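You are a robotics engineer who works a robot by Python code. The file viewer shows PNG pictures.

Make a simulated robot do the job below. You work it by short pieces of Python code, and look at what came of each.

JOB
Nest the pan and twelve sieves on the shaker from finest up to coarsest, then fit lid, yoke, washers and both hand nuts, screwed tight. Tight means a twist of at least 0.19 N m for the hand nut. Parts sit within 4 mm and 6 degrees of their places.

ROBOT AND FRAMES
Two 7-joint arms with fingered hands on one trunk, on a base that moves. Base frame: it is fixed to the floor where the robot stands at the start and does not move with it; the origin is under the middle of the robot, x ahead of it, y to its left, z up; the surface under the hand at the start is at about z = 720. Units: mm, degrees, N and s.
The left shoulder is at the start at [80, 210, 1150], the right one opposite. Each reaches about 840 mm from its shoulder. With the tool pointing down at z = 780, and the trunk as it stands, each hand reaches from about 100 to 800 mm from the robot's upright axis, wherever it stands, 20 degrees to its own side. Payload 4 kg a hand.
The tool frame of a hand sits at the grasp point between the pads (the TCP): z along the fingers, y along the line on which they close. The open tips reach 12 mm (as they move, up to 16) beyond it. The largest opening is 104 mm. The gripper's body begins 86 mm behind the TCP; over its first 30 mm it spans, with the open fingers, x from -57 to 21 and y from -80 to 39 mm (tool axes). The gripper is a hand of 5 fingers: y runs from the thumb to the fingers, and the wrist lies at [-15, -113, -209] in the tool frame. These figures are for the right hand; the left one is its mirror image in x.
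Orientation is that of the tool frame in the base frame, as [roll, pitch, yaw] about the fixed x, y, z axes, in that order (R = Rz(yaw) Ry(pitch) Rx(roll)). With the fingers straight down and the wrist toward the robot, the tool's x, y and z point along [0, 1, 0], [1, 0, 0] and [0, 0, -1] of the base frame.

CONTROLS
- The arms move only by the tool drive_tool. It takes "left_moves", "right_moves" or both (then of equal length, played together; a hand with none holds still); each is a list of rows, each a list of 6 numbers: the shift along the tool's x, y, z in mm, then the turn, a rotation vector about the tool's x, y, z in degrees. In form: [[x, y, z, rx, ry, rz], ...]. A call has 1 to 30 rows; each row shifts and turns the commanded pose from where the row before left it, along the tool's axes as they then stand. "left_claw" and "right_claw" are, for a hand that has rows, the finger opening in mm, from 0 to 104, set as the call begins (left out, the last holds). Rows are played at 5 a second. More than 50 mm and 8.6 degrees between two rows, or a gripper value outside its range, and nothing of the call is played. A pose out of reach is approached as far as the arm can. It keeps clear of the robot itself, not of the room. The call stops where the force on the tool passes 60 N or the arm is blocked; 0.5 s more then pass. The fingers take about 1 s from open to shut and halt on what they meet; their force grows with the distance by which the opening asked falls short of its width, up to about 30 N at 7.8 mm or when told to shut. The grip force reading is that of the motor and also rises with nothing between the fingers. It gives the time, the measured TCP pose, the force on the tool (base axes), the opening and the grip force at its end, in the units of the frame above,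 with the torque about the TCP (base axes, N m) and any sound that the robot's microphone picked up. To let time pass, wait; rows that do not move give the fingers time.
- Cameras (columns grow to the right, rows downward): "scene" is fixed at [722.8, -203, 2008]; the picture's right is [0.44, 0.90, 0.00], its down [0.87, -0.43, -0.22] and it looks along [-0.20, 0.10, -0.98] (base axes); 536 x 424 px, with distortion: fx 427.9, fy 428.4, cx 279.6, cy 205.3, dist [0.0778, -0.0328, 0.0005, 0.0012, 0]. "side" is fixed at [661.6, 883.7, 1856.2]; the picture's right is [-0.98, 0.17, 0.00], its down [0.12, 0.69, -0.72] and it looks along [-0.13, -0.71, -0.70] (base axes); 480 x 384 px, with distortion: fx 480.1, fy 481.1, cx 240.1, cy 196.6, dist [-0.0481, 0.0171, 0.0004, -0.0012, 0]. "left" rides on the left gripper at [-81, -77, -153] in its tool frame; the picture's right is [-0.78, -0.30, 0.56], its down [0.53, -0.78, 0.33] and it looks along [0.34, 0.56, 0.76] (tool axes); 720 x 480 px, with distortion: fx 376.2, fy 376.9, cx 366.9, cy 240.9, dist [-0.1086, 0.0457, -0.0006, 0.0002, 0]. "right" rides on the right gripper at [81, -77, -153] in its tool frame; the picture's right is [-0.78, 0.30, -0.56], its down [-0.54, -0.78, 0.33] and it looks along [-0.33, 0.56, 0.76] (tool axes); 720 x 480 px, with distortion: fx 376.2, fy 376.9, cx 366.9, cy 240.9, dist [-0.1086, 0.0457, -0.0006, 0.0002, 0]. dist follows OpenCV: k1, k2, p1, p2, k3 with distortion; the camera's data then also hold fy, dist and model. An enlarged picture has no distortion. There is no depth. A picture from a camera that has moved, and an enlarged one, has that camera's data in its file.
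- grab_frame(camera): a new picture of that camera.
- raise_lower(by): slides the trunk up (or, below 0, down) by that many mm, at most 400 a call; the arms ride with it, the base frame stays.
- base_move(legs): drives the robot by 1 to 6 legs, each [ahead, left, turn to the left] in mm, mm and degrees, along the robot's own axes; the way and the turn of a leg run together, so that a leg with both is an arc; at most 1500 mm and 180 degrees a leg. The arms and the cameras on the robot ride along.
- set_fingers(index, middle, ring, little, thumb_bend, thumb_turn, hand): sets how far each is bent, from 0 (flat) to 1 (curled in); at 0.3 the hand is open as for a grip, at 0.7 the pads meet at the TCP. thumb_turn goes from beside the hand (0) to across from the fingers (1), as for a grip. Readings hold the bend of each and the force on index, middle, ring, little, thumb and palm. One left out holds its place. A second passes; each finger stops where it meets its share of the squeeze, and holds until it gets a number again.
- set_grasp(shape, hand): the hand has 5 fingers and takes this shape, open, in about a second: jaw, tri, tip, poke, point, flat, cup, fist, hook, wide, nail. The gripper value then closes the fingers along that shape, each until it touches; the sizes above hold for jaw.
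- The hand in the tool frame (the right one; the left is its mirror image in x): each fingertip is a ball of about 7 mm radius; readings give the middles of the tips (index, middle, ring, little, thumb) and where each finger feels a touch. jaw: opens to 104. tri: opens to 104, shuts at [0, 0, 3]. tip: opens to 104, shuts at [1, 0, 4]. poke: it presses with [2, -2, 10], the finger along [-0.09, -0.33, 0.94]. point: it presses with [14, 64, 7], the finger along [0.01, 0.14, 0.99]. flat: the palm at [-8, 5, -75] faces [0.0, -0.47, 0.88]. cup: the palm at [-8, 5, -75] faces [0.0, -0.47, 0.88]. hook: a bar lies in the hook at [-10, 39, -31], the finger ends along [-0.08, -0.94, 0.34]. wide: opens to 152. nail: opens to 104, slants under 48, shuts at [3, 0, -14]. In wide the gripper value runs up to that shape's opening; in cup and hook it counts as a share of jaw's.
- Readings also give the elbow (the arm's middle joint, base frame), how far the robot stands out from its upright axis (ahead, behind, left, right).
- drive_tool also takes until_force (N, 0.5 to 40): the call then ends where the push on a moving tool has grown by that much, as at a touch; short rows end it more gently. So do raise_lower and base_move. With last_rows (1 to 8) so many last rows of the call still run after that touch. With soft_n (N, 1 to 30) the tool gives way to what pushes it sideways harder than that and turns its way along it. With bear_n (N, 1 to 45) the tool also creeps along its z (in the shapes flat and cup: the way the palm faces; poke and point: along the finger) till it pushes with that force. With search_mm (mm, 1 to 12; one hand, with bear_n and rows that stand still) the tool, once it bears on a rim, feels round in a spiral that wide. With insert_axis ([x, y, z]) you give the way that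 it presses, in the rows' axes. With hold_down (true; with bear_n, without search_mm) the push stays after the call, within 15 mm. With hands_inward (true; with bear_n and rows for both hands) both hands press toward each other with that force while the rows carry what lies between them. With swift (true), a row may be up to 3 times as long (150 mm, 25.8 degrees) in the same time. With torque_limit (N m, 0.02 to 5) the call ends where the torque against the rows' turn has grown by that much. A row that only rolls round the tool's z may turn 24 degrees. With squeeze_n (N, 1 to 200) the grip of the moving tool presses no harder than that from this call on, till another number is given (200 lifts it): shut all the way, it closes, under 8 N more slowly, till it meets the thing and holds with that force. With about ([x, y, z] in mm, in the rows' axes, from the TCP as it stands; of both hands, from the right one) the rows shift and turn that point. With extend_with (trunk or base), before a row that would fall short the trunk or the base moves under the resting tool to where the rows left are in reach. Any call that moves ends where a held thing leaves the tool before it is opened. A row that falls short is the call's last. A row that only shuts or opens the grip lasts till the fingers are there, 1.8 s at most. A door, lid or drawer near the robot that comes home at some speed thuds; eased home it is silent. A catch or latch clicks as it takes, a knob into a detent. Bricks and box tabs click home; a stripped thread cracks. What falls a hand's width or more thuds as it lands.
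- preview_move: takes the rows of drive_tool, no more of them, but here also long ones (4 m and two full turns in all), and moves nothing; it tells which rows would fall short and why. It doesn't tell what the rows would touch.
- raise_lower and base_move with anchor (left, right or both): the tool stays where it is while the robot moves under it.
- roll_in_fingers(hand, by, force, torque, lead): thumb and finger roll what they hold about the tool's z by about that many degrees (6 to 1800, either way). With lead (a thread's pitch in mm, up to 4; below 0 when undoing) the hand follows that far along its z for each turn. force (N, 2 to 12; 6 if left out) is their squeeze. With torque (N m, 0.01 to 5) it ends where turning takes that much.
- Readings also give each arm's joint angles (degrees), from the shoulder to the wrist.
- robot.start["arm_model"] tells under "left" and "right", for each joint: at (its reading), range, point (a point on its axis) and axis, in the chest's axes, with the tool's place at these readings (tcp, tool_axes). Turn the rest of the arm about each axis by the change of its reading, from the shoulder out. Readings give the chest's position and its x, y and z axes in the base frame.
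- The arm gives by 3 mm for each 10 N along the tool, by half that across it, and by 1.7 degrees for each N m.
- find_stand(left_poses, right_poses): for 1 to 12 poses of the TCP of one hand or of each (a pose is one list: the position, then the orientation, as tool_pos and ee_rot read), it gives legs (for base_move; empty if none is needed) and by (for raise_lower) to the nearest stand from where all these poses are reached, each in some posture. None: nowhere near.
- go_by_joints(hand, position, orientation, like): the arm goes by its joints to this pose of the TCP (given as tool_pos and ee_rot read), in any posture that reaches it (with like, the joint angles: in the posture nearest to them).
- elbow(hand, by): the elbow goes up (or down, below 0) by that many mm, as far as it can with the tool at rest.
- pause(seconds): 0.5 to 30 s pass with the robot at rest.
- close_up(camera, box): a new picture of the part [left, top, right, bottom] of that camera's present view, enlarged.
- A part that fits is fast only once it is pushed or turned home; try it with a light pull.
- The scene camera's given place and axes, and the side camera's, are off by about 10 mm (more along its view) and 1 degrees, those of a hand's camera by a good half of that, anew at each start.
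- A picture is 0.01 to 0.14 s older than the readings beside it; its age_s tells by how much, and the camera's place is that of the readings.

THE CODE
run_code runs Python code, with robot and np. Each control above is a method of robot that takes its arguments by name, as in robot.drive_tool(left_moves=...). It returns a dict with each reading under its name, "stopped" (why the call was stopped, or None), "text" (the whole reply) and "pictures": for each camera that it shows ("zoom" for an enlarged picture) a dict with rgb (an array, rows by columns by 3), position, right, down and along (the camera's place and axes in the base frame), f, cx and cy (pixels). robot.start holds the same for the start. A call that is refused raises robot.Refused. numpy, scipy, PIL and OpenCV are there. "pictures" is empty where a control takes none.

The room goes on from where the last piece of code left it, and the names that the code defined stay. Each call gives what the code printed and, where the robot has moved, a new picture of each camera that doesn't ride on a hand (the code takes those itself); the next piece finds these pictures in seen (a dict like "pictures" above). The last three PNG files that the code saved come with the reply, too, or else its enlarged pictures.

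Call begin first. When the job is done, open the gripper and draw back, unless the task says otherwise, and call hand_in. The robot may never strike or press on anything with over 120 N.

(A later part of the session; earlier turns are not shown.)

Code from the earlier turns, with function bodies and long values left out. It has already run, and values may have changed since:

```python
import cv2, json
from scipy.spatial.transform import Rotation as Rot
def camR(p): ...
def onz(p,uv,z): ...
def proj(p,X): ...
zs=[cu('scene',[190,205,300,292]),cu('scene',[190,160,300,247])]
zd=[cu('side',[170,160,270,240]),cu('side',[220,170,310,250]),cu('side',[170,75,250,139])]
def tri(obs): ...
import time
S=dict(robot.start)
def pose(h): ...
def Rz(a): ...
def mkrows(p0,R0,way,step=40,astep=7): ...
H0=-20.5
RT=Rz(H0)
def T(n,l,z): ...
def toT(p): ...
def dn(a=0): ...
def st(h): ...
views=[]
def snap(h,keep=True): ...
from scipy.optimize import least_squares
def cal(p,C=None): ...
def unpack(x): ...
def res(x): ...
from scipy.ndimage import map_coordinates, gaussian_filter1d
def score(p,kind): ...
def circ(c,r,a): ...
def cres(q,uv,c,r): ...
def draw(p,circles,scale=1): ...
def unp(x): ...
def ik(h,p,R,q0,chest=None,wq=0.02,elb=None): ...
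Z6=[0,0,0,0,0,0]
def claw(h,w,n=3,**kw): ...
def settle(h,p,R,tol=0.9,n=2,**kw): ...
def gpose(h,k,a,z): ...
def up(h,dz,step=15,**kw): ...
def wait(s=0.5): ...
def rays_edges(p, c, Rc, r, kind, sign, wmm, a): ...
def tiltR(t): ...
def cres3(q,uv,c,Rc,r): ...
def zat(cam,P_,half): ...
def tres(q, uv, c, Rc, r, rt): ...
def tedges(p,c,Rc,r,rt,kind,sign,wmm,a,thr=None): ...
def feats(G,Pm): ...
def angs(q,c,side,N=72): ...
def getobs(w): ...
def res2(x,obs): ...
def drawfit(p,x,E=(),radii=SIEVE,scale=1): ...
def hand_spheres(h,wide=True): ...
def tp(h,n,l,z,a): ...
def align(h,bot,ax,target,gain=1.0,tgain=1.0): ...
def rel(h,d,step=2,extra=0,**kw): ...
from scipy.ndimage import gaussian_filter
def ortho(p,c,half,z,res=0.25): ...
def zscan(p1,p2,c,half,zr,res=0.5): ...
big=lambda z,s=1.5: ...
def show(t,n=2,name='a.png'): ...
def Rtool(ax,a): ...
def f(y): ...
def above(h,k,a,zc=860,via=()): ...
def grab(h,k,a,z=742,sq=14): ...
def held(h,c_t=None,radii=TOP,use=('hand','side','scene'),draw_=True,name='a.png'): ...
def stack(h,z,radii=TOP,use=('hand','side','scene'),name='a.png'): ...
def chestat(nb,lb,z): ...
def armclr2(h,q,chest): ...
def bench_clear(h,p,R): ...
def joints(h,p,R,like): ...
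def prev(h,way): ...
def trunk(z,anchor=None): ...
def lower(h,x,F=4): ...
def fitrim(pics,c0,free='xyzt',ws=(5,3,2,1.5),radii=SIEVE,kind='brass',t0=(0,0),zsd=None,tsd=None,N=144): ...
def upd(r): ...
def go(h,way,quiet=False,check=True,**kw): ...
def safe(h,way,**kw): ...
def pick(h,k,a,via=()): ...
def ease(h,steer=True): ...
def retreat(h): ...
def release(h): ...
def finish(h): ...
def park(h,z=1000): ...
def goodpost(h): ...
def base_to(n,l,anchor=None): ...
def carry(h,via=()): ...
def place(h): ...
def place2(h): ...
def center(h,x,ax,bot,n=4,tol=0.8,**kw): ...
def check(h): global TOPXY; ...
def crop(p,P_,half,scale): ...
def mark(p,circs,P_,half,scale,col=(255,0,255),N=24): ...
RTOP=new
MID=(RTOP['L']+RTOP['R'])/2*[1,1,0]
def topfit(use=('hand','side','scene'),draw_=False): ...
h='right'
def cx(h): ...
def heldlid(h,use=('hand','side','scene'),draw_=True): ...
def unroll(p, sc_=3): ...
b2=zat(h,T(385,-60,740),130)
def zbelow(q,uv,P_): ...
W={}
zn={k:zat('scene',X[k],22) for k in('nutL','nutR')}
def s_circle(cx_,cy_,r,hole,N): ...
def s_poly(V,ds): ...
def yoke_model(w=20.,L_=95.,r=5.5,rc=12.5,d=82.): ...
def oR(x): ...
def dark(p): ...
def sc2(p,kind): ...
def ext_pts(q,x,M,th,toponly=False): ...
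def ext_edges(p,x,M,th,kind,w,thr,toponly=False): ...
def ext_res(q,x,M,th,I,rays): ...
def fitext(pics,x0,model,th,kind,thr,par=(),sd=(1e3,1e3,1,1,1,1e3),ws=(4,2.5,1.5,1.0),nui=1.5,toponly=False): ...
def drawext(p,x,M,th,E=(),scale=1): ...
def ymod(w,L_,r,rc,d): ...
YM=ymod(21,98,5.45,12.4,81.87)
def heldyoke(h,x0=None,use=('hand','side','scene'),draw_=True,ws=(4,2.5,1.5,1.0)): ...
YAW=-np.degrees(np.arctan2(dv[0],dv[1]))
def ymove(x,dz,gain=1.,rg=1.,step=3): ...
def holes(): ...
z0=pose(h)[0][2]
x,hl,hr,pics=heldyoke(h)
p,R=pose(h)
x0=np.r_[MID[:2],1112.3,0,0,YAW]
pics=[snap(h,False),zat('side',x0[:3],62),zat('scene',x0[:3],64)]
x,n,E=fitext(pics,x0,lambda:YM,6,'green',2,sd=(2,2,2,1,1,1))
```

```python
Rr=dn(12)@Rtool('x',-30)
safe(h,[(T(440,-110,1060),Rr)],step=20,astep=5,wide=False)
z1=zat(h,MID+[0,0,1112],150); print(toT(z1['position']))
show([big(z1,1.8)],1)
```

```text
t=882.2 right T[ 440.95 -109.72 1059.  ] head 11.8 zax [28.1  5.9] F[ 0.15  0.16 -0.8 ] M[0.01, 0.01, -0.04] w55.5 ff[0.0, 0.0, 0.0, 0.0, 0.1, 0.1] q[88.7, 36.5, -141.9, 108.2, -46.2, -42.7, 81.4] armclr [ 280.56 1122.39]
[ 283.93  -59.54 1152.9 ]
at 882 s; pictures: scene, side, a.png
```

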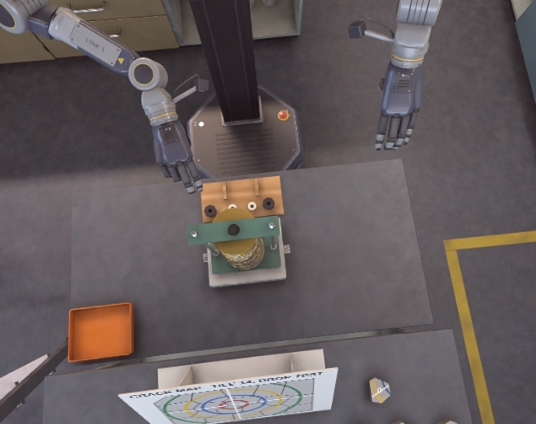

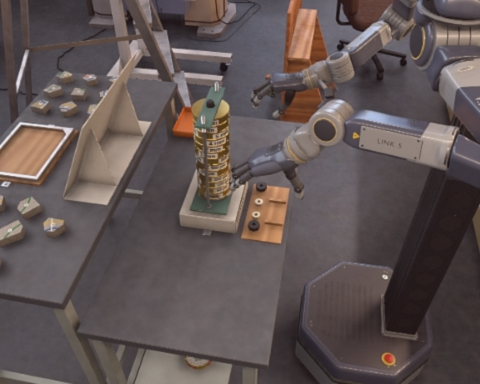

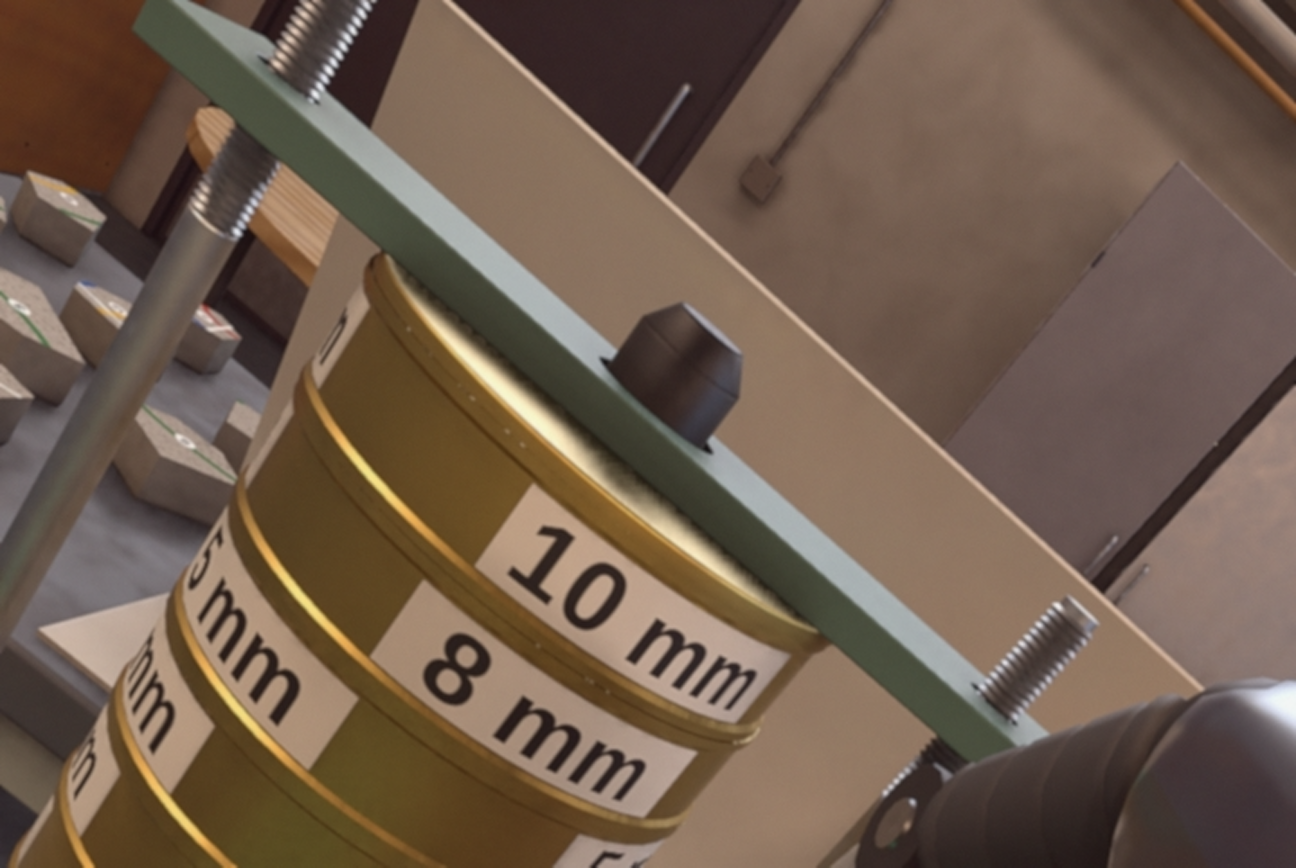

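```python
print('shaker FL top corner',*[(toT(a),b) for a,b in[tri([(cal(zs[0]),(435,62)),(cal(zd[0]),(316,296)),(cal(views[7]),(817-720,88))])]])
print('shaker FR top corner',*[(toT(a),b) for a,b in[tri([(cal(zs[0]),(79,99)),(cal(zd[0]),(373,70)),(cal(views[7]),(1051-720,247))])]])
print('board corner',*[(toT(a),b) for a,b in[tri([(cal(zs[1]),(992-536,260)),(cal(zd[1]),(605-480,326)),(cal(views[7]),(780-720,132))])]])
print('board corner',*[(toT(a),b) for a,b in[tri([(cal(zs[1]),(600-536,300)),(cal(zd[1]),(666-480,67)),(cal(views[7]),(1033-720,288))])]])
safe(h,[(T(430,-150,1060),dn(0))],step=25,astep=6,wide=False)
claw(h,40,n=4)
p,R=pose(h); z=zat('side',p+[0,0,50],45)
q=cal(z); n_=np.arange(-90,90,1/3); z_=np.arange(140,-20,-1/3); Zg,Ng=np.meshgrid(z_,n_,indexing='ij')
Wp=p+np.c_[Ng.ravel(),0*Ng.ravel(),Zg.ravel()]@RT.T; uv=proj(q,Wp).reshape(Zg.shape+(2,)).astype(np.float32)
I=cv2.remap(z['rgb'],uv[...,0],uv[...,1],cv2.INTER_CUBIC); I[::30,::3]=(255,0,255); I[::3,::30]=(255,0,255); I[:,270]=(0,255,0); I[420,:]=(0,255,0)
show([big(I,1.5),z])
```

```text
shaker FL top corner (array([497.31,  84.79, 778.6 ]), [1.3, 2.1, 1.2])
shaker FR top corner (array([ 495.66, -131.66,  778.73]), [1.6, 1.5, 1.2])
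board corner (array([476.61, 101.26, 726.36]), [0.6, 0.7, 1.0])
board corner (array([ 475.3 , -147.65,  726.96]), [0.6, 0.7, 0.4])
t=884.8 right T[ 430.51 -150.03 1058.6 ] head -0.1 zax [ 0.1 -0. ] F[ 0.34 -0.62  0.2 ] M[-0.01, 0.01, -0.01] w55.5 ff[0.0, 0.0, 0.1, 0.0, 0.1, 0.0] q[70.0, 35.0, -110.2, 112.3, 4.2, -73.2, 51.9] armclr [ 237.21 1152.01]
at 886 s; pictures: scene, side, a.png
```

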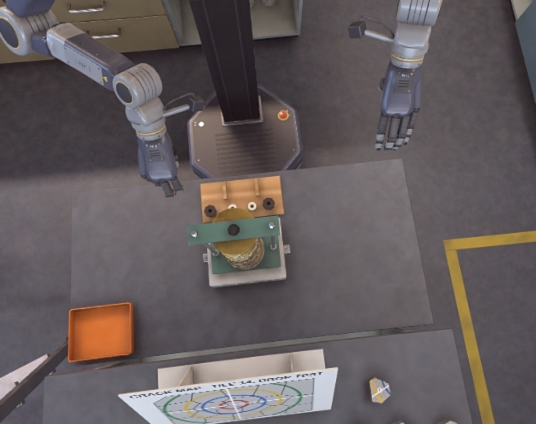

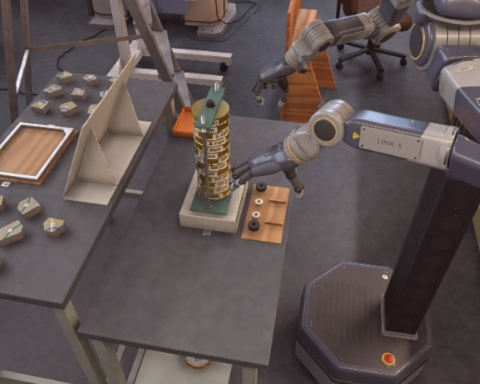

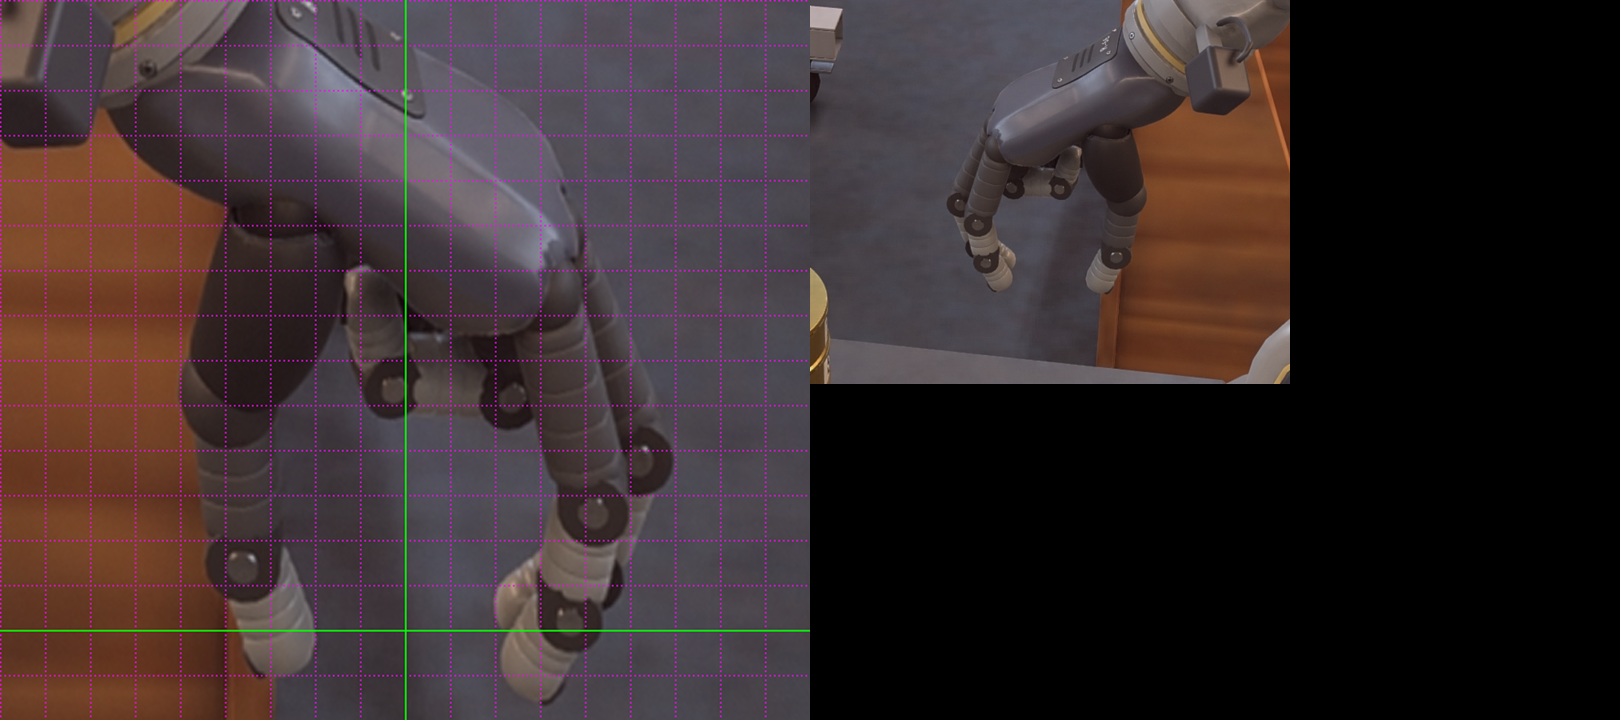

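```python
def wmod(ro,ri): return np.vstack([s_circle(0,0,ro,0,48),s_circle(0,0,ri,1,24)])
def nmod(ro,ri):
    a=np.radians(np.arange(8)*45+22.5); V=np.c_[np.cos(a),np.sin(a)]*18.5; M=s_poly(V,2.5); M[:,:2]*=ro/18.5; return M
zsb=zat('side',T(444,-25,740),40)
for th in(4,5,6,7):
    x,n,E=fitext([zn['nutL'],zd[1],b2,views[2]],np.r_[W['wL'],0,0,0],lambda ro:s_circle(0,0,ro,0,48),th,'white',4,par=(13,),sd=(1e3,1e3,2,.05,.05,.01),ws=(2,1.5,1))
    print(th,toT(x[:3]),x[6:],n)
for k,yaw in(('nutL',0),('nutR',0)):
    q=cal(zn[k]); V_={'nutL':[(332,742),(404,751),(449,808),(440,880),(381,923),(308,915),(262,858),(272,786)],'nutR':[(1052,730),(1121,748),(1158,811),(1138,881),(1074,917),(1000,899),(963,836),(985,766)]}[k]
    V_=(np.array(V_,float)-[0 if k=='nutL' else 697,547]+.5)/1.3-.5
    Pn=toT(onz(q,V_,747.5)); c=Pn.mean(0); an=np.degrees(np.arctan2(Pn[:,1]-c[1],Pn[:,0]-c[0])); print(k,c,np.linalg.norm(Pn-c,axis=1).mean(),((an-22.5+22.5)%45-22.5).round(1))
    yaw=np.degrees(np.angle(np.exp(1j*np.radians(an-22.5)*8).mean()))/8
    for th in(10,12,14):
        x,n,E=fitext([zn[k],zd[1],views[7],views[2]],np.r_[T(*c),0,0,yaw],lambda ro:nmod(ro,0),th,'dark',3,par=(18.5,),sd=(1e3,1e3,2,.05,.05,5),ws=(2,1.5,1))
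        print('  ',th,toT(x[:3]),x[5:],n)
        if th==12: W[k]=x[:6].copy()
```

```text
4 [444.68   6.85 740.88] [-0.22 -0.14 -0.73 12.79] 110
5 [444.72   6.86 740.57] [-0.13 -0.11 -0.97 12.9 ] 108
6 [444.74   6.87 740.79] [-0.23 -0.06 -0.76 12.83] 120
7 [444.61   6.89 741.3 ] [-0.16 -0.2  -0.51 12.58] 119
nutL [443.38  58.19 747.5 ] 18.866204679049027 [-14.2 -13.4 -13.6 -13.9 -13.6 -13.2 -13.4 -13.6]
   10 [443.9   57.93 748.91] [-14.    -1.09   0.04   0.2   19.25] 106
   12 [443.75  57.96 748.95] [-14.01  -0.72   0.     1.15  19.14] 119
   14 [443.7   57.94 749.75] [-13.94  -0.84   0.01   1.37  18.85] 132
nutR [ 446.57 -120.41  747.5 ] 18.894958643665227 [-21.2 -20.2 -21.4 -20.8 -19.3 -20.9 -21.4 -20.7]
   10 [ 446.66 -120.66  746.27] [-21.07   0.21   0.21   0.92  19.43] 104
   12 [ 446.87 -120.61  748.03] [-21.17  -0.17   0.49   0.73  19.1 ] 117
   14 [ 447.01 -120.57  749.67] [-21.09  -0.23   0.45  -0.24  18.83] 123
at 886 s; pictures: 1329_zoom.png
```

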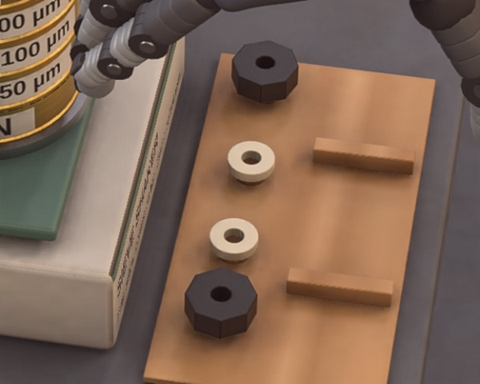

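```python
WM=wmod(12.9,5.5); NM=nmod(18.9,0)
W['wL']=np.r_[T(444.7,6.85,740.8),0,0,0]; W['wR']=np.r_[T(444.4,-53.2,740.8),0,0,0]
W['nutL']=np.r_[T(443.7,57.95,749.7),0,0,-14]; W['nutR']=np.r_[T(447.0,-120.6,749.7),0,0,-21.1]
trunk(1350)
h='right'; R=dn(60); p=np.r_[W['wR'][:2],800]
way=[(T(430,-120,900),dn(35)),(p+[0,0,30],R),(p,R)]
print(prev(h,way+[(p-[0,0,60],R)]))
claw(h,38,n=4); safe(h,way,step=25,wide=False)
go(h,[(p-[0,0,30],R)],step=8,wide=False,until_force=4)
v=zat(h,W['wR'][:3],70); x,n,E=fitext([v],W['wR'],lambda:WM,6,'white',4,sd=(1e3,1e3,.1,.05,.05,.01),ws=(3,2,1)); print(toT(x[:3]-W['wR'][:3]),n,toT(pose(h)[0]-x[:3]))
show([drawext(v,x,WM,6),snap(h,False),zat('scene',W['wR'][:3],45)],3)
```

```text
chest [   8.1   -12.24 1348.9 ]
every row is in reach
t=893.0 right T[442.89 -53.8  798.7 ] head 59.8 zax [-0.3 -0.3] F[ 0.46  0.49 -0.3 ] M[-0.01, -0.01, 0.0] w37.2 ff[0.0, 0.0, 0.0, 0.0, 0.1, 0.0] q[32.4, 56.2, -124.9, 70.8, 61.6, -14.0, 0.0] armclr [125.  947.7]
t=895.9 right T[443.92 -52.56 769.5 ] head 60.5 zax [0.3 0.1] F[ 0.43  0.27 -0.3 ] M[-0.01, 0.0, 0.01] w37.2 ff[0.0, 0.0, 0.0, 0.0, 0.0, 0.0] q[27.3, 55.4, -129.3, 63.8, 69.5, -6.8, -3.9] armclr [125.24 917.41]
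[-0.06  1.28  0.03] 67 [-0.42 -0.64 28.67]
at 896 s; pictures: scene, side, a.png
```

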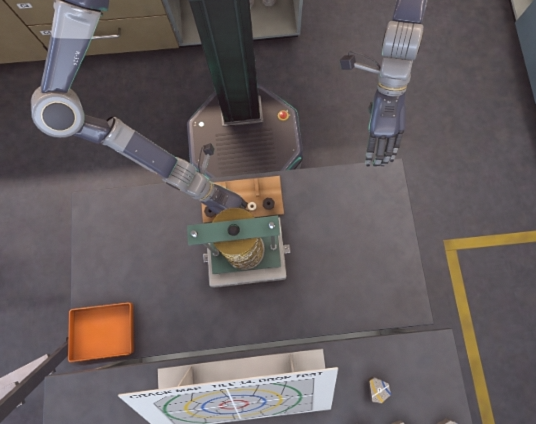

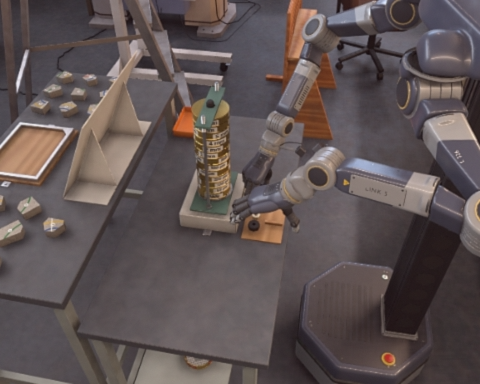

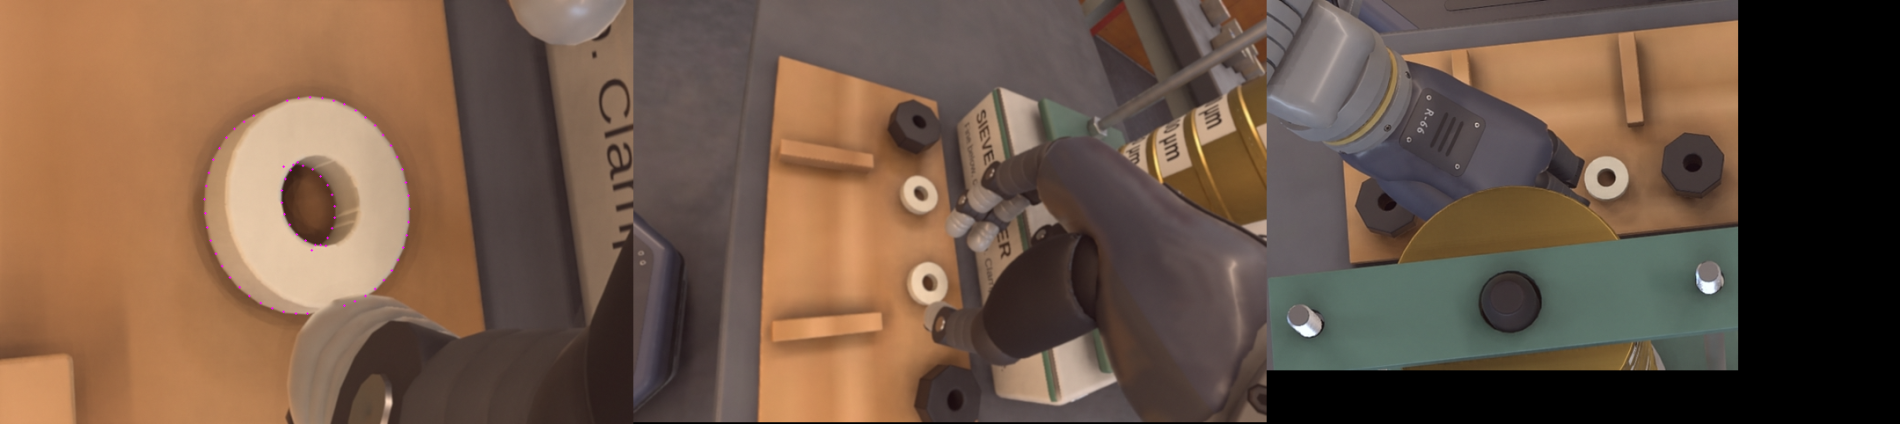

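```python
def pinch(h,c,R,z,sq):
    p=np.r_[c[:2],z]
    r=go(h,[(p+[0,0,9],R)],step=5,until_force=3,wide=False,quiet=True); assert not r['stopped']
    r=go(h,[(p,R)],step=2,until_force=3,wide=False,quiet=True); assert not r['stopped']
    e=p-pose(h)[0]; print('err',toT(-e))
    if abs(e[2])>1.0: rel(h,[0,0,e[2]*0.8],step=1,extra=2); wait(); print(toT(pose(h)[0]-p))
    claw(h,0,n=8,squeeze_n=sq); print(st(h),S.get(h+'_touch'),S[h+'_fingertips'])
    up(h,10,step=3,quiet=True); up(h,40,step=10,quiet=True); print(S[h+'_finger forces'],S[h+'_gripper_width'])
pinch(h,0.5*(x[:3]+W['wR'][:3]),R,740.7,8)
PREL={}
def heldpart(h,kind,rod=None,use=('hand','side'),draw_=True,ws=(3,2,1.2,0.8),sd=(2,2,1,2,2,3),other=False):
    M,th,sk,thr={'w':(WM,6,'white',4),'n':(NM,14,'dark',2.5)}[kind]
    p,R=pose(h); Ro=R@PREL[h][1]; ax=Ro[:,2]; t=np.degrees(np.cross([0,0,1.],ax))[:2]; Ry=tiltR(t).T@Ro
    x0=np.r_[p+R@PREL[h][0],t,np.degrees(np.arctan2(Ry[1,0],Ry[0,0]))-H0]; pics=[]
    if 'hand' in use: pics.append(zat(h,x0[:3],70))
    if 'side' in use: pics.append(zat('side',x0[:3],20))
    if 'scene' in use: pics.append(zat('scene',x0[:3],24))
    if other: pics.append(zat('left' if h=='right' else 'right',x0[:3],60))
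    x,n,E=fitext(pics,x0,lambda:M,th,sk,thr,sd=sd,ws=ws); Ro=oR(x); PREL[h]=[R.T@(x[:3]-p),R.T@Ro]
    bot=x[:3]-Ro[:,2]*(6 if kind=='w' else 23)
    print('part tool',PREL[h][0],'axis T',np.degrees(toT(Ro[:,2]))[:2],'yaw %.1f'%x[5],'inl',n,[len(e[2]) for e in E],'nui',x[6:9],'' if rod is None else ('bot-rod',toT(bot-RTOP[rod])))
    if draw_: show([drawext(q,np.r_[x[:3]+(x[6:9] if q['cam'] in('left','right') and len(pics)>1 else 0),x[3:6]],M,th) for q in pics],3)
    return x,Ro[:,2],bot,pics
PREL[h]=[np.array([0,0,0.]),dn(0).T@RT]
x,ax,bot,pics=heldpart(h,'w',use=('hand',))
```

```text
err [-2.01  1.02  0.4 ]
t=902.3 right T[441.96 -51.59 740.9 ] head 60.0 zax [-0.4  0. ] F[-0.41 -0.9   0.  ] M[0.01, 0.03, 0.03] w19.4 ff[2.1, 3.9, 0.0, 0.0, 5.0, 0.0] q[18.7, 56.8, -138.7, 56.8, 72.4, 2.6, 6.1] armclr [125.63 888.11] [[6.3, 11.4, 4.2], [-5.7, 14.3, 2.5], None, None, [1.3, -10.5, 3.1]] [[8.1, 13.0, 3.5], [-8.5, 17.1, 3.2], [-24.9, -5.4, -64.7], [-36.2, -6.0, -70.0], [0.3, -16.1, 3.3]]
[1.5, 3.7, 0.1, 0.0, 4.8, 0.0] 19.6
part tool [-2.31  4.1  -0.34] axis T [ 1.88 -0.4 ] yaw 60.0 inl 46 [50] nui [0. 0. 0.]
at 906 s; pictures: scene, side, a.png
```

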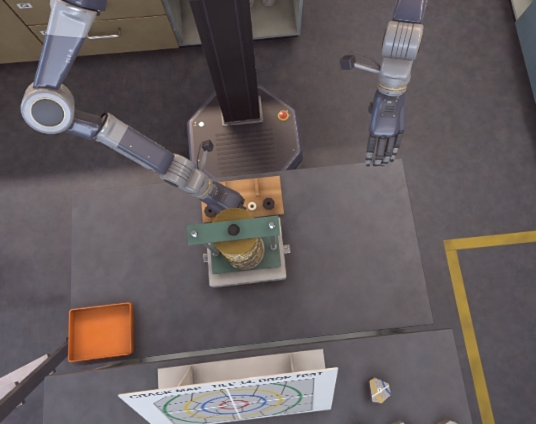

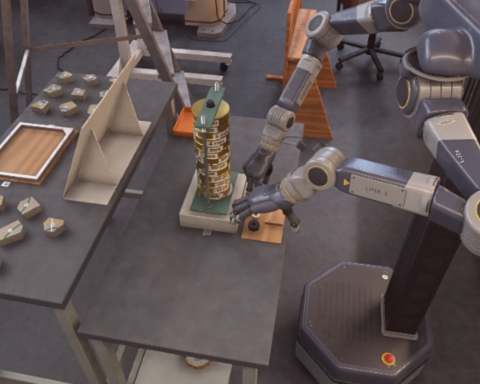

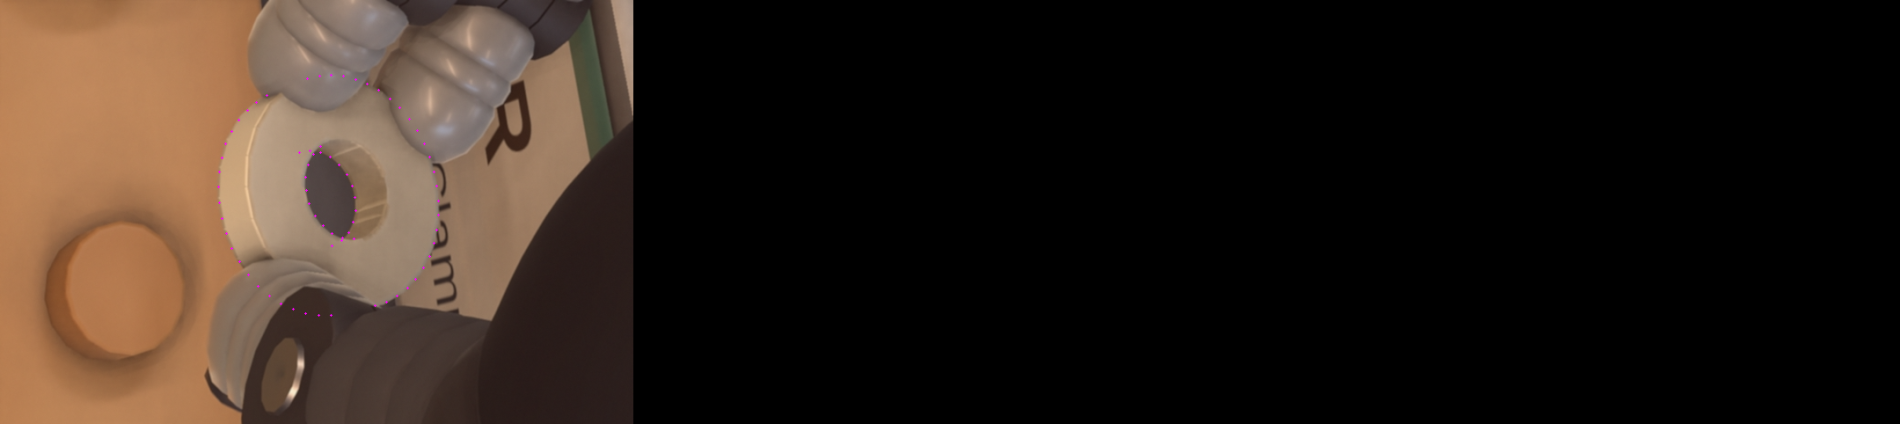

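```python
claw(h,0,n=4,squeeze_n=10); print(S['right_finger forces'])
safe(h,[(T(430,-80,880),dn(45)),(T(430,-130,990),dn(15))],step=22,wide=False)
trunk(1455,'right')
pr=toT(RTOP['R'])
safe(h,[(T(450,-120,1170),dn(5)),(T(pr[0]-3,pr[1]+2,1165),dn(5))],step=22,wide=False)
go(h,[(T(pr[0]-3,pr[1]+2,1154),dn(5))],step=5,wide=False,minclr=None)
x,ax,bot,pics=heldpart(h,'w','R',use=('hand','side','scene'),sd=(2,2,2,2,2,.1))
```

```text
[1.0, 4.5, 0.1, 0.1, 5.2, 0.0]
t=910.8 right T[ 429.64 -129.43  991.3 ] head 14.7 zax [0.2 0.3] F[-0.09  0.82 -0.4 ] M[0.01, -0.02, -0.01] w16.8 ff[1.6, 4.2, 0.0, 0.0, 5.2, 0.1] q[63.7, 44.7, -104.6, 116.4, 19.0, -70.5, 42.9] armclr [ 211.79 1078.29]
chest [   6.89  -13.01 1454.1 ]
t=917.9 right T[ 581.43 -103.11 1163.  ] head 5.2 zax [-0.1 -0.2] F[-0.39 -0.68 -0.1 ] M[0.02, 0.0, -0.01] w16.5 ff[2.0, 4.4, 0.1, 0.0, 4.8, 0.0] q[28.8, 56.9, -71.0, 88.9, 29.5, -78.2, 43.8] armclr [ 198.9  1223.83]
t=919.2 right T[ 580.1  -102.11 1155.7 ] head 5.2 zax [-0.1 -0.2] F[-1.09 -0.51 -0.4 ] M[0.0, -0.02, 0.04] w16.5 ff[1.9, 4.4, 0.1, 0.0, 4.8, 0.1] q[29.1, 55.8, -71.7, 88.6, 28.6, -77.2, 43.9] armclr [ 191.17 1219.29]
part tool [-0.5   3.66 -0.75] axis T [ 2.8  -8.26] yaw 5.2 inl 51 [36, 25, 10] nui [-0.31 -0.74 -0.5 ] ('bot-rod', array([-0.2 ,  3.49, 12.83]))
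at 919 s; pictures: scene, side, a.png
```

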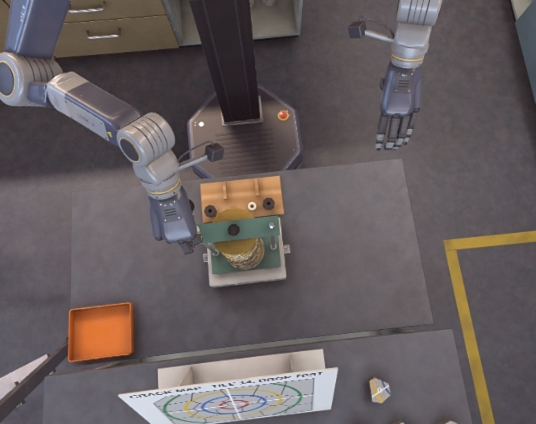

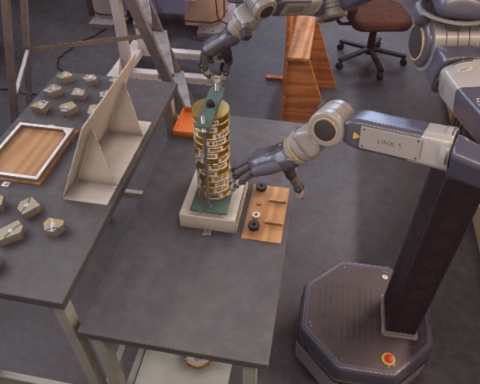

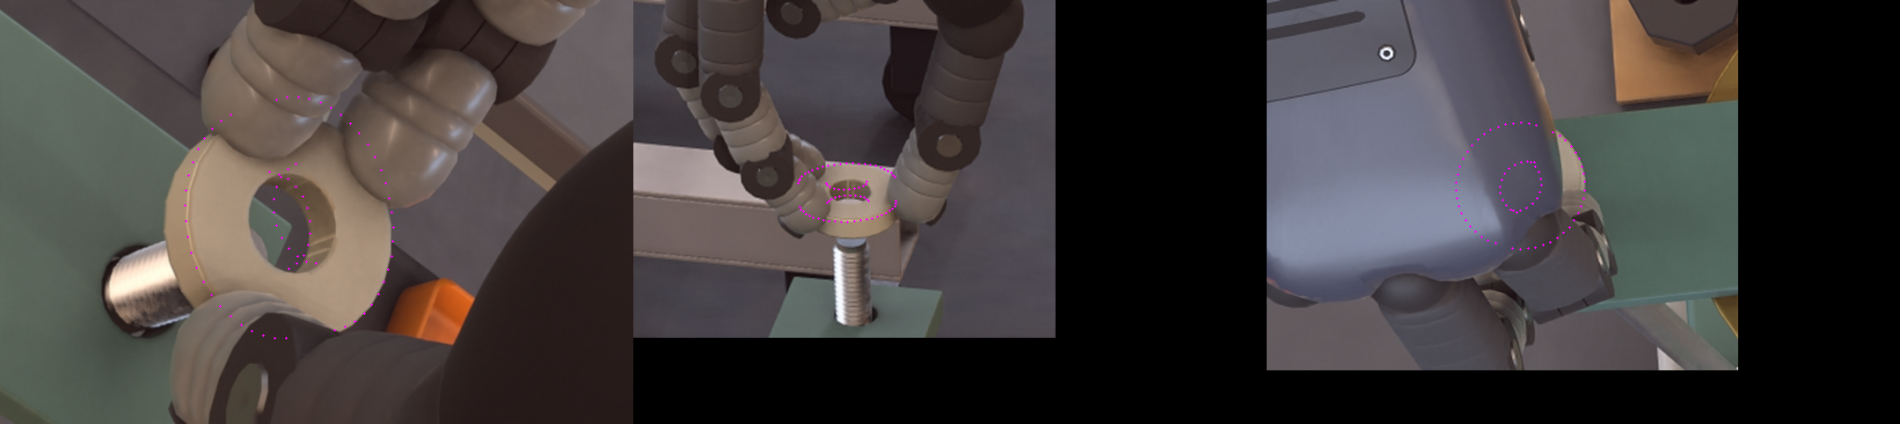

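```python
show([pics[0]['rgb'][100:420,150:520].repeat(2,0).repeat(2,1),cv2.resize(pics[1]['rgb'][130:380,140:360],None,fx=3,fy=3,interpolation=cv2.INTER_CUBIC)])
print(S.get('right_touch'),S['right_fingertips'])
```

```text
[[7.0, 11.7, 3.7], [-5.9, 13.5, 2.9], None, None, [-0.4, -10.3, 5.2]] [[9.5, 13.4, 3.0], [-8.8, 16.2, 3.0], [-25.5, -3.8, -64.8], [-37.2, -6.5, -71.5], [0.1, -14.8, 2.8]]
at 919 s; pictures: a.png
```

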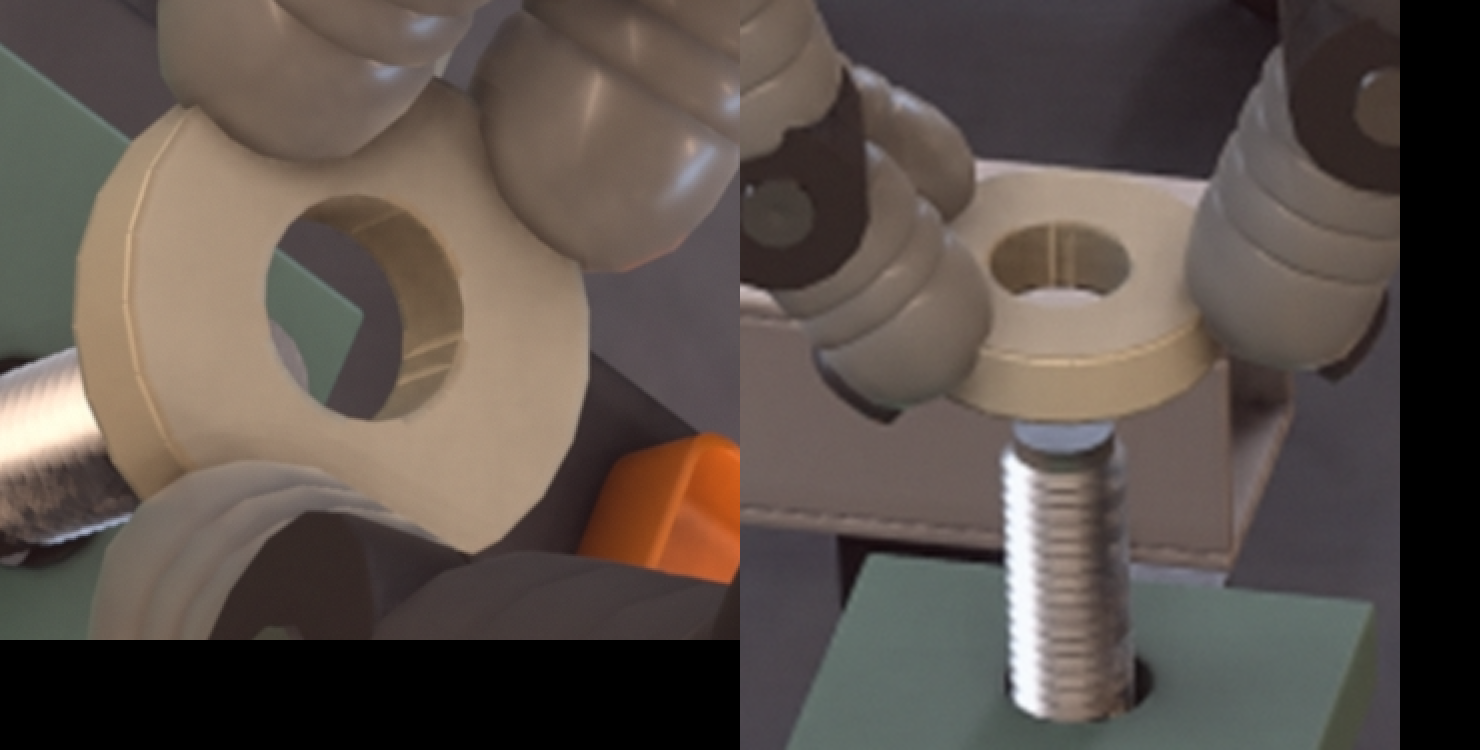

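```python
hh=(np.array([(265,295),(280,232),(310,203),(355,195),(410,212),(450,260),(464,320),(450,385),(410,415),(365,421),(315,400),(278,350)])+.5)/2-.5+[150,100]
ho=(np.array([(190,110),(150,165),(131,235),(130,300),(138,370),(165,430),(588,300),(588,380),(570,440),(545,492),(495,542)])+.5)/2-.5+[150,100]
sh=(np.array([(990,262),(1010,232),(1055,220),(1105,235),(1131,268),(1110,295),(1015,294)])-[740,0]+.5)/3-.5+[140,130]
so=(np.array([(985,347),(1030,358),(1080,360),(1140,350),(1195,320),(990,178),(1050,168),(1110,173),(1165,190)])-[740,0]+.5)/3-.5+[140,130]
qa,qb=cal(pics[0]),cal(pics[1])
def f(y):
    Rc=tiltR(y[3:5]); c=y[:3]; c1=c+y[5:8]
    return np.r_[tres(qa,hh,c1,Rc,y[8],0),tres(qa,ho,c1,Rc,12.8,0),tres(qb,sh,c,Rc,y[8],0),tres(qb,so,c,Rc,12.8,0),y[5:8]*0.2]
s=least_squares(f,np.r_[x[:3],0,0,0,0,0,5.5]); y=s.x; p,R=pose(h); ax=tiltR(y[3:5])[:,2]
print('tool',R.T@(y[:3]-p),'axis T',np.degrees(toT(ax))[:2],y[5:],np.abs(s.fun).mean(),'bot-rod',toT(y[:3]-6*ax-RTOP['R']))
# sturdier fit: all visible top and bottom edges, either sign of contrast
def gradimg(p):
    if '_g' not in p:
        I=gaussian_filter(p['rgb'].astype(float),(1.2,1.2,0)); gy,gx=np.gradient(I,axis=(0,1)); p['_g']=(gx,gy)
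    return p['_g']
def vis_pts(q,x,M,th):
    R=oR(x); P_=np.c_[M[:,:2],np.zeros(len(M))]@R.T+x[:3]; n=np.c_[M[:,2:4],np.zeros(len(M))]@R.T
    front=((q['position']-P_)*n).sum(1)>0; t=np.cross(R[:,2],n)
    return np.vstack([P_,P_[front]-th*R[:,2]]),np.vstack([t,t[front]])
def pin(q,X_):
    Xc=(X_-q['position'])@camR(q); return Xc[:,:2]/Xc[:,2:]*q['f']+[q['cx'],q['cy']]
def respmap(p,sig):
    key='_r%.1f'%sig
    if key not in p:
        gx,gy=gradimg(p); a=(gx**2).sum(2);b=(gy**2).sum(2);c=(gx*gy).sum(2); m=np.sqrt(a+b)+1e-6; w=np.minimum(m,4)/4/m**2
        p[key]=[gaussian_filter(w*k,sig) for k in(a-b,2*c)]
    return p[key]
def escore(p,q,x,M,th,sig):
    P_,t=vis_pts(q,x,M,th); u=pin(q,P_); d=pin(q,P_+0.1*t)-u; an=2*np.arctan2(d[:,0],-d[:,1])
    A,B=respmap(p,sig); co=[u[:,1],u[:,0]]
    return (map_coordinates(A,co,order=1)*np.cos(an)+map_coordinates(B,co,order=1)*np.sin(an)).sum()/len(M)
from scipy.optimize import minimize
def fitgrad(pics,x0,M,th,starts=((0,0),),yaw=False,sds=(3,3,2,15,15)):
    qs=[cal(p) for p in pics]; multi=any(p['cam'] in('scene','side') for p in pics) and len(pics)>1
    ppm=[q['f']/np.linalg.norm(x0[:3]-q['position']) for q in qs]
    def cost(y,mm):
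        c=0
        for p,q,k in zip(pics,qs,ppm):
            xx=np.r_[x0[:3]+y[:3]+(y[6:9] if multi and p['cam'] in('left','right') else 0),x0[3:5]+y[3:5]*4,x0[5]+(y[5]*4 if yaw else 0)]
            c-=escore(p,q,xx,M,th,round(max(mm*k,1.0),1))
        return c+0.01*((y[6:9]**2).sum()/0.7**2+(y[:3]**2/np.array(sds[:3])**2).sum()+((y[3:5]*4)**2/np.array(sds[3:])**2).sum())+1e-4*y[5]**2
    best=None
    for s_ in starts:
        y=np.zeros(9); y[3:5]=np.array(s_)/4
        for mm in(0.8,0.4,0.15): r_=minimize(cost,y,args=(mm,),method='BFGS',options=dict(eps=0.02,maxiter=25,gtol=2e-3)); y=r_.x
        if best is None or r_.fun<best[0]: best=(r_.fun,y)
    y=best[1]; return np.r_[x0[:3]+y[:3],x0[3:5]+y[3:5]*4,x0[5]+(y[5]*4 if yaw else 0),y[6:9]*multi],best[0]
def drawg(p,x,M,th):
    q=cal(p); I=p['rgb'].copy(); xx=np.r_[x[:3]+(x[6:9] if p['cam'] in('left','right') else 0),x[3:6]]
    for u in pin(q,vis_pts(q,xx,M,th)[0]): cv2.circle(I,(int(round(u[0])),int(round(u[1]))),1,(255,0,255),-1)
    return I
t0=time.time(); WM=wmod(12.8,y[8])
xg,c=fitgrad(pics[:2],np.r_[p+R@[-1,3,1.5],0,0,0],WM,6,starts=((0,0),(10,0),(-10,0),(0,10),(0,-10))); print(xg[:3]-y[:3],xg[3:5]-y[3:5],xg[6:],c,time.time()-t0)
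show([drawg(q,xg,WM,6) for q in pics[:2]])
```

```text
tool [-0.11  2.66  1.99] axis T [-2.78  3.87] [-0.52 -0.24  0.55  5.56] 0.06925451643956941 bot-rod [-0.66  2.51 10.04]
[ 0.02 -1.16 -0.74] [ 0.16 -0.62] [-0.13 -0.02 -0.23] -1.3972752909530395 7.670647621154785
at 919 s; pictures: a.png
```

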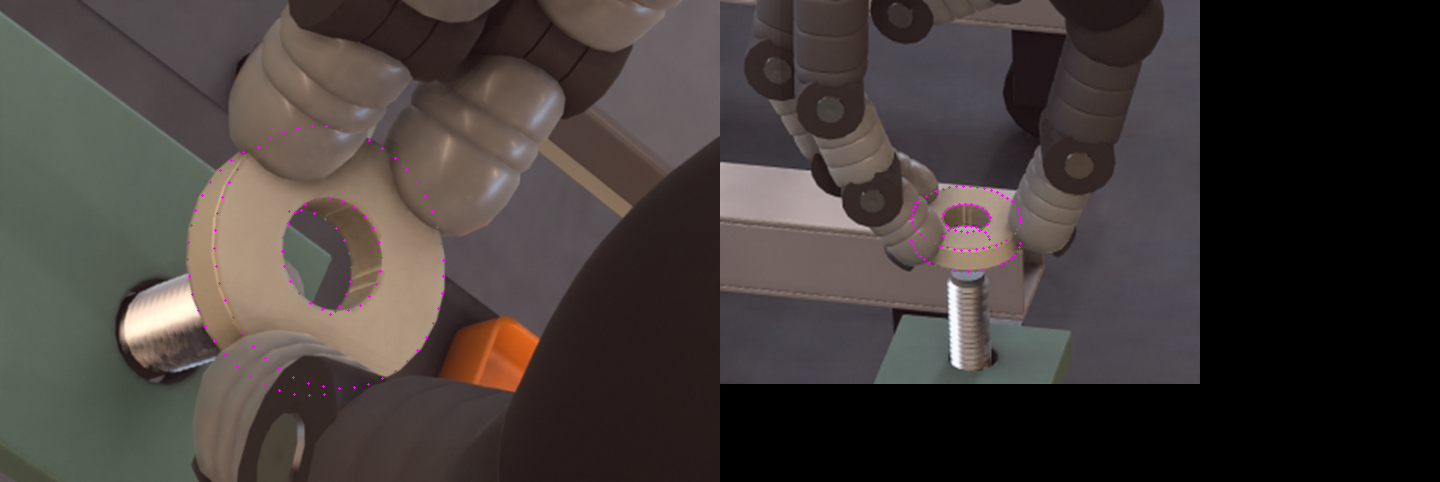

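```python
def heldpart(h,kind,rod=None,use=('hand','side'),draw_=True,starts=((0,0),),other=False):
    M,th={'w':(WM,6),'n':(NM2,14)}[kind]
    p,R=pose(h); Ro=R@PREL[h][1]; ax=Ro[:,2]; t=np.degrees(np.cross([0,0,1.],ax))[:2]; Ry=tiltR(t).T@Ro
    x0=np.r_[p+R@PREL[h][0],t,np.degrees(np.arctan2(Ry[1,0],Ry[0,0]))-H0]; pics=[]
    if 'hand' in use: pics.append(zat(h,x0[:3]-[0,0,6],70 if kind=='w' else 85))
    if 'side' in use: pics.append(zat('side',x0[:3]-[0,0,6],20))
    if 'scene' in use: pics.append(zat('scene',x0[:3],24))
    if other: pics.append(zat('left' if h=='right' else 'right',x0[:3],60))
    x,c=fitgrad(pics,x0,M,th,starts=starts,yaw=kind=='n'); Ro=oR(x); PREL[h]=[R.T@(x[:3]-p),R.T@Ro]
    bot=x[:3]-Ro[:,2]*(6 if kind=='w' else 23)
    print('part tool',PREL[h][0],'axis T',np.degrees(toT(Ro[:,2]))[:2],'yaw %.1f cost %.2f'%(x[5],c),'nui',x[6:9],'' if rod is None else ('bot-rod',toT(bot-RTOP[rod])))
    if draw_:
        ims=[drawg(q,x,M,th) for q in pics]
        if rod:
            for I,q in zip(ims,pics):
                sh_=x[6:9] if q['cam'] in('left','right') else 0
                for u in pin(cal(q),np.vstack([circ(RTOP[rod]+sh_-[0,0,dz],5,np.linspace(0,2*np.pi,16,endpoint=False)) for dz in(2,12)])): cv2.circle(I,(int(round(u[0])),int(round(u[1]))),1,(0,255,255),-1)
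        show(ims,3 if len(ims)>2 else 2)
    return x,Ro[:,2],bot,pics
NM2=np.vstack([NM,s_circle(0,0,5.5,1,24)])
p,R=pose(h); PREL[h]=[R.T@(0.5*(xg[:3]+y[:3])-p),R.T@oR(xg)]
def pmove(h,ax,bot,tgt,gain=1.,tg=1.,turn=0,step=2):
    p,R=pose(h); dR=Rz(turn)@Rot.from_rotvec(np.cross(ax,[0,0,1.])*tg).as_matrix()
    p1=bot+(tgt-bot)*[gain,gain,1]+dR@(p-bot)
    upd(robot.drive_tool(**{h+'_moves':mkrows(p,R,[(p1,dR@R)],step,3 if turn else 1)+[Z6]*2})); wait(0.7)
ax=oR(xg)[:,2]; bot=0.5*(xg[:3]+y[:3])-6*ax
pmove(h,ax,bot,RTOP['R']+[0,0,8],tg=0.9,turn=30); print(st(h))
x,ax,bot,pics=heldpart(h,'w','R')
```

```text
t=922.8 right T[ 581.19 -107.04 1154.2 ] head 35.0 zax [-4.4  1.2] F[-0.62 -0.34 -0.2 ] M[-0.03, 0.01, 0.0] w17.3 ff[1.9, 4.2, 0.0, 0.0, 5.8, 0.1] q[33.5, 59.1, -69.4, 80.1, 56.7, -67.6, 3.5] armclr [ 189.79 1233.25]
part tool [0.71 3.7  2.7 ] axis T [ 1.12 13.37] yaw 29.7 cost -1.32 nui [ 0.89 -0.08  0.69] ('bot-rod', array([-0.21, -0.79,  7.84]))
at 923 s; pictures: scene, side, a.png
```

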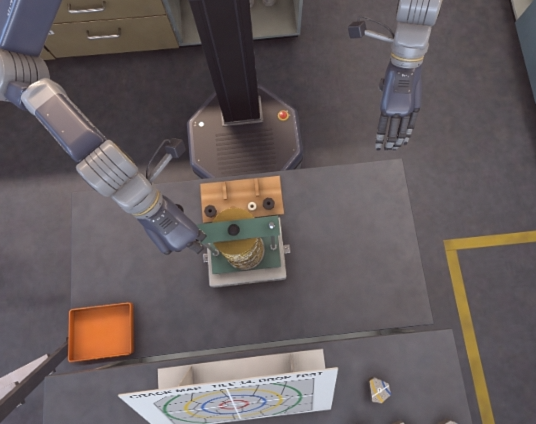

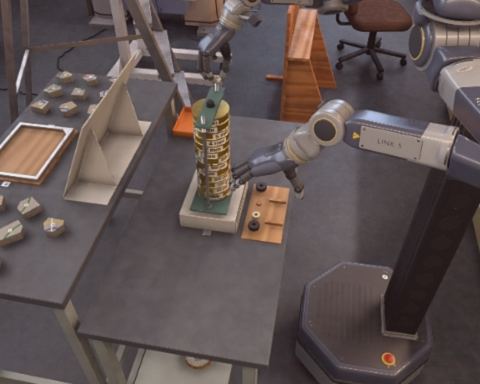

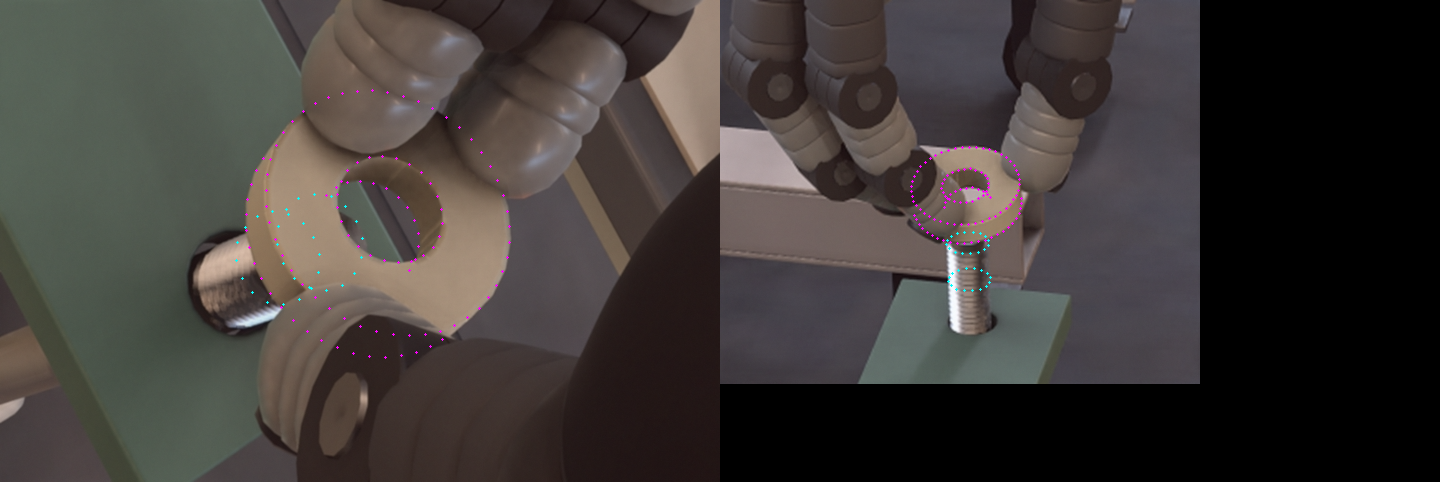

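```python
p,R=pose(h); dR=Rot.from_rotvec(np.cross(ax,[0,0,1.])*0.55).as_matrix(); tgt=RTOP['R']+T(0,-0.2,1.5)
p1=tgt+dR@(p-bot)
rows=mkrows(p,R,[(p1,dR@R)],2.5,2.5)+[Z6]+mkrows(p1,dR@R,[(p1-[0,0,10],dR@R)],1.3,2)
r=upd(robot.drive_tool(right_moves=rows,until_force=2.5)); print(st(h),p1[2]-pose(h)[0][2])
z1=zat(h,RTOP['R'],70); z2=zat('side',RTOP['R'],20); show([z1,z2])
```

```text
t=925.7 right T[ 581.03 -106.89 1138.  ] head 35.0 zax [-3.5  8.4] F[ 0.79 -1.84  0.6 ] M[0.0, -0.01, 0.0] w15.9 ff[1.3, 4.1, 0.0, 0.0, 5.9, 0.0] q[37.3, 54.4, -69.0, 79.1, 61.0, -61.5, -2.2] armclr [ 175.79 1212.2 ] 9.586427951290716
at 926 s; pictures: scene, side, a.png
```

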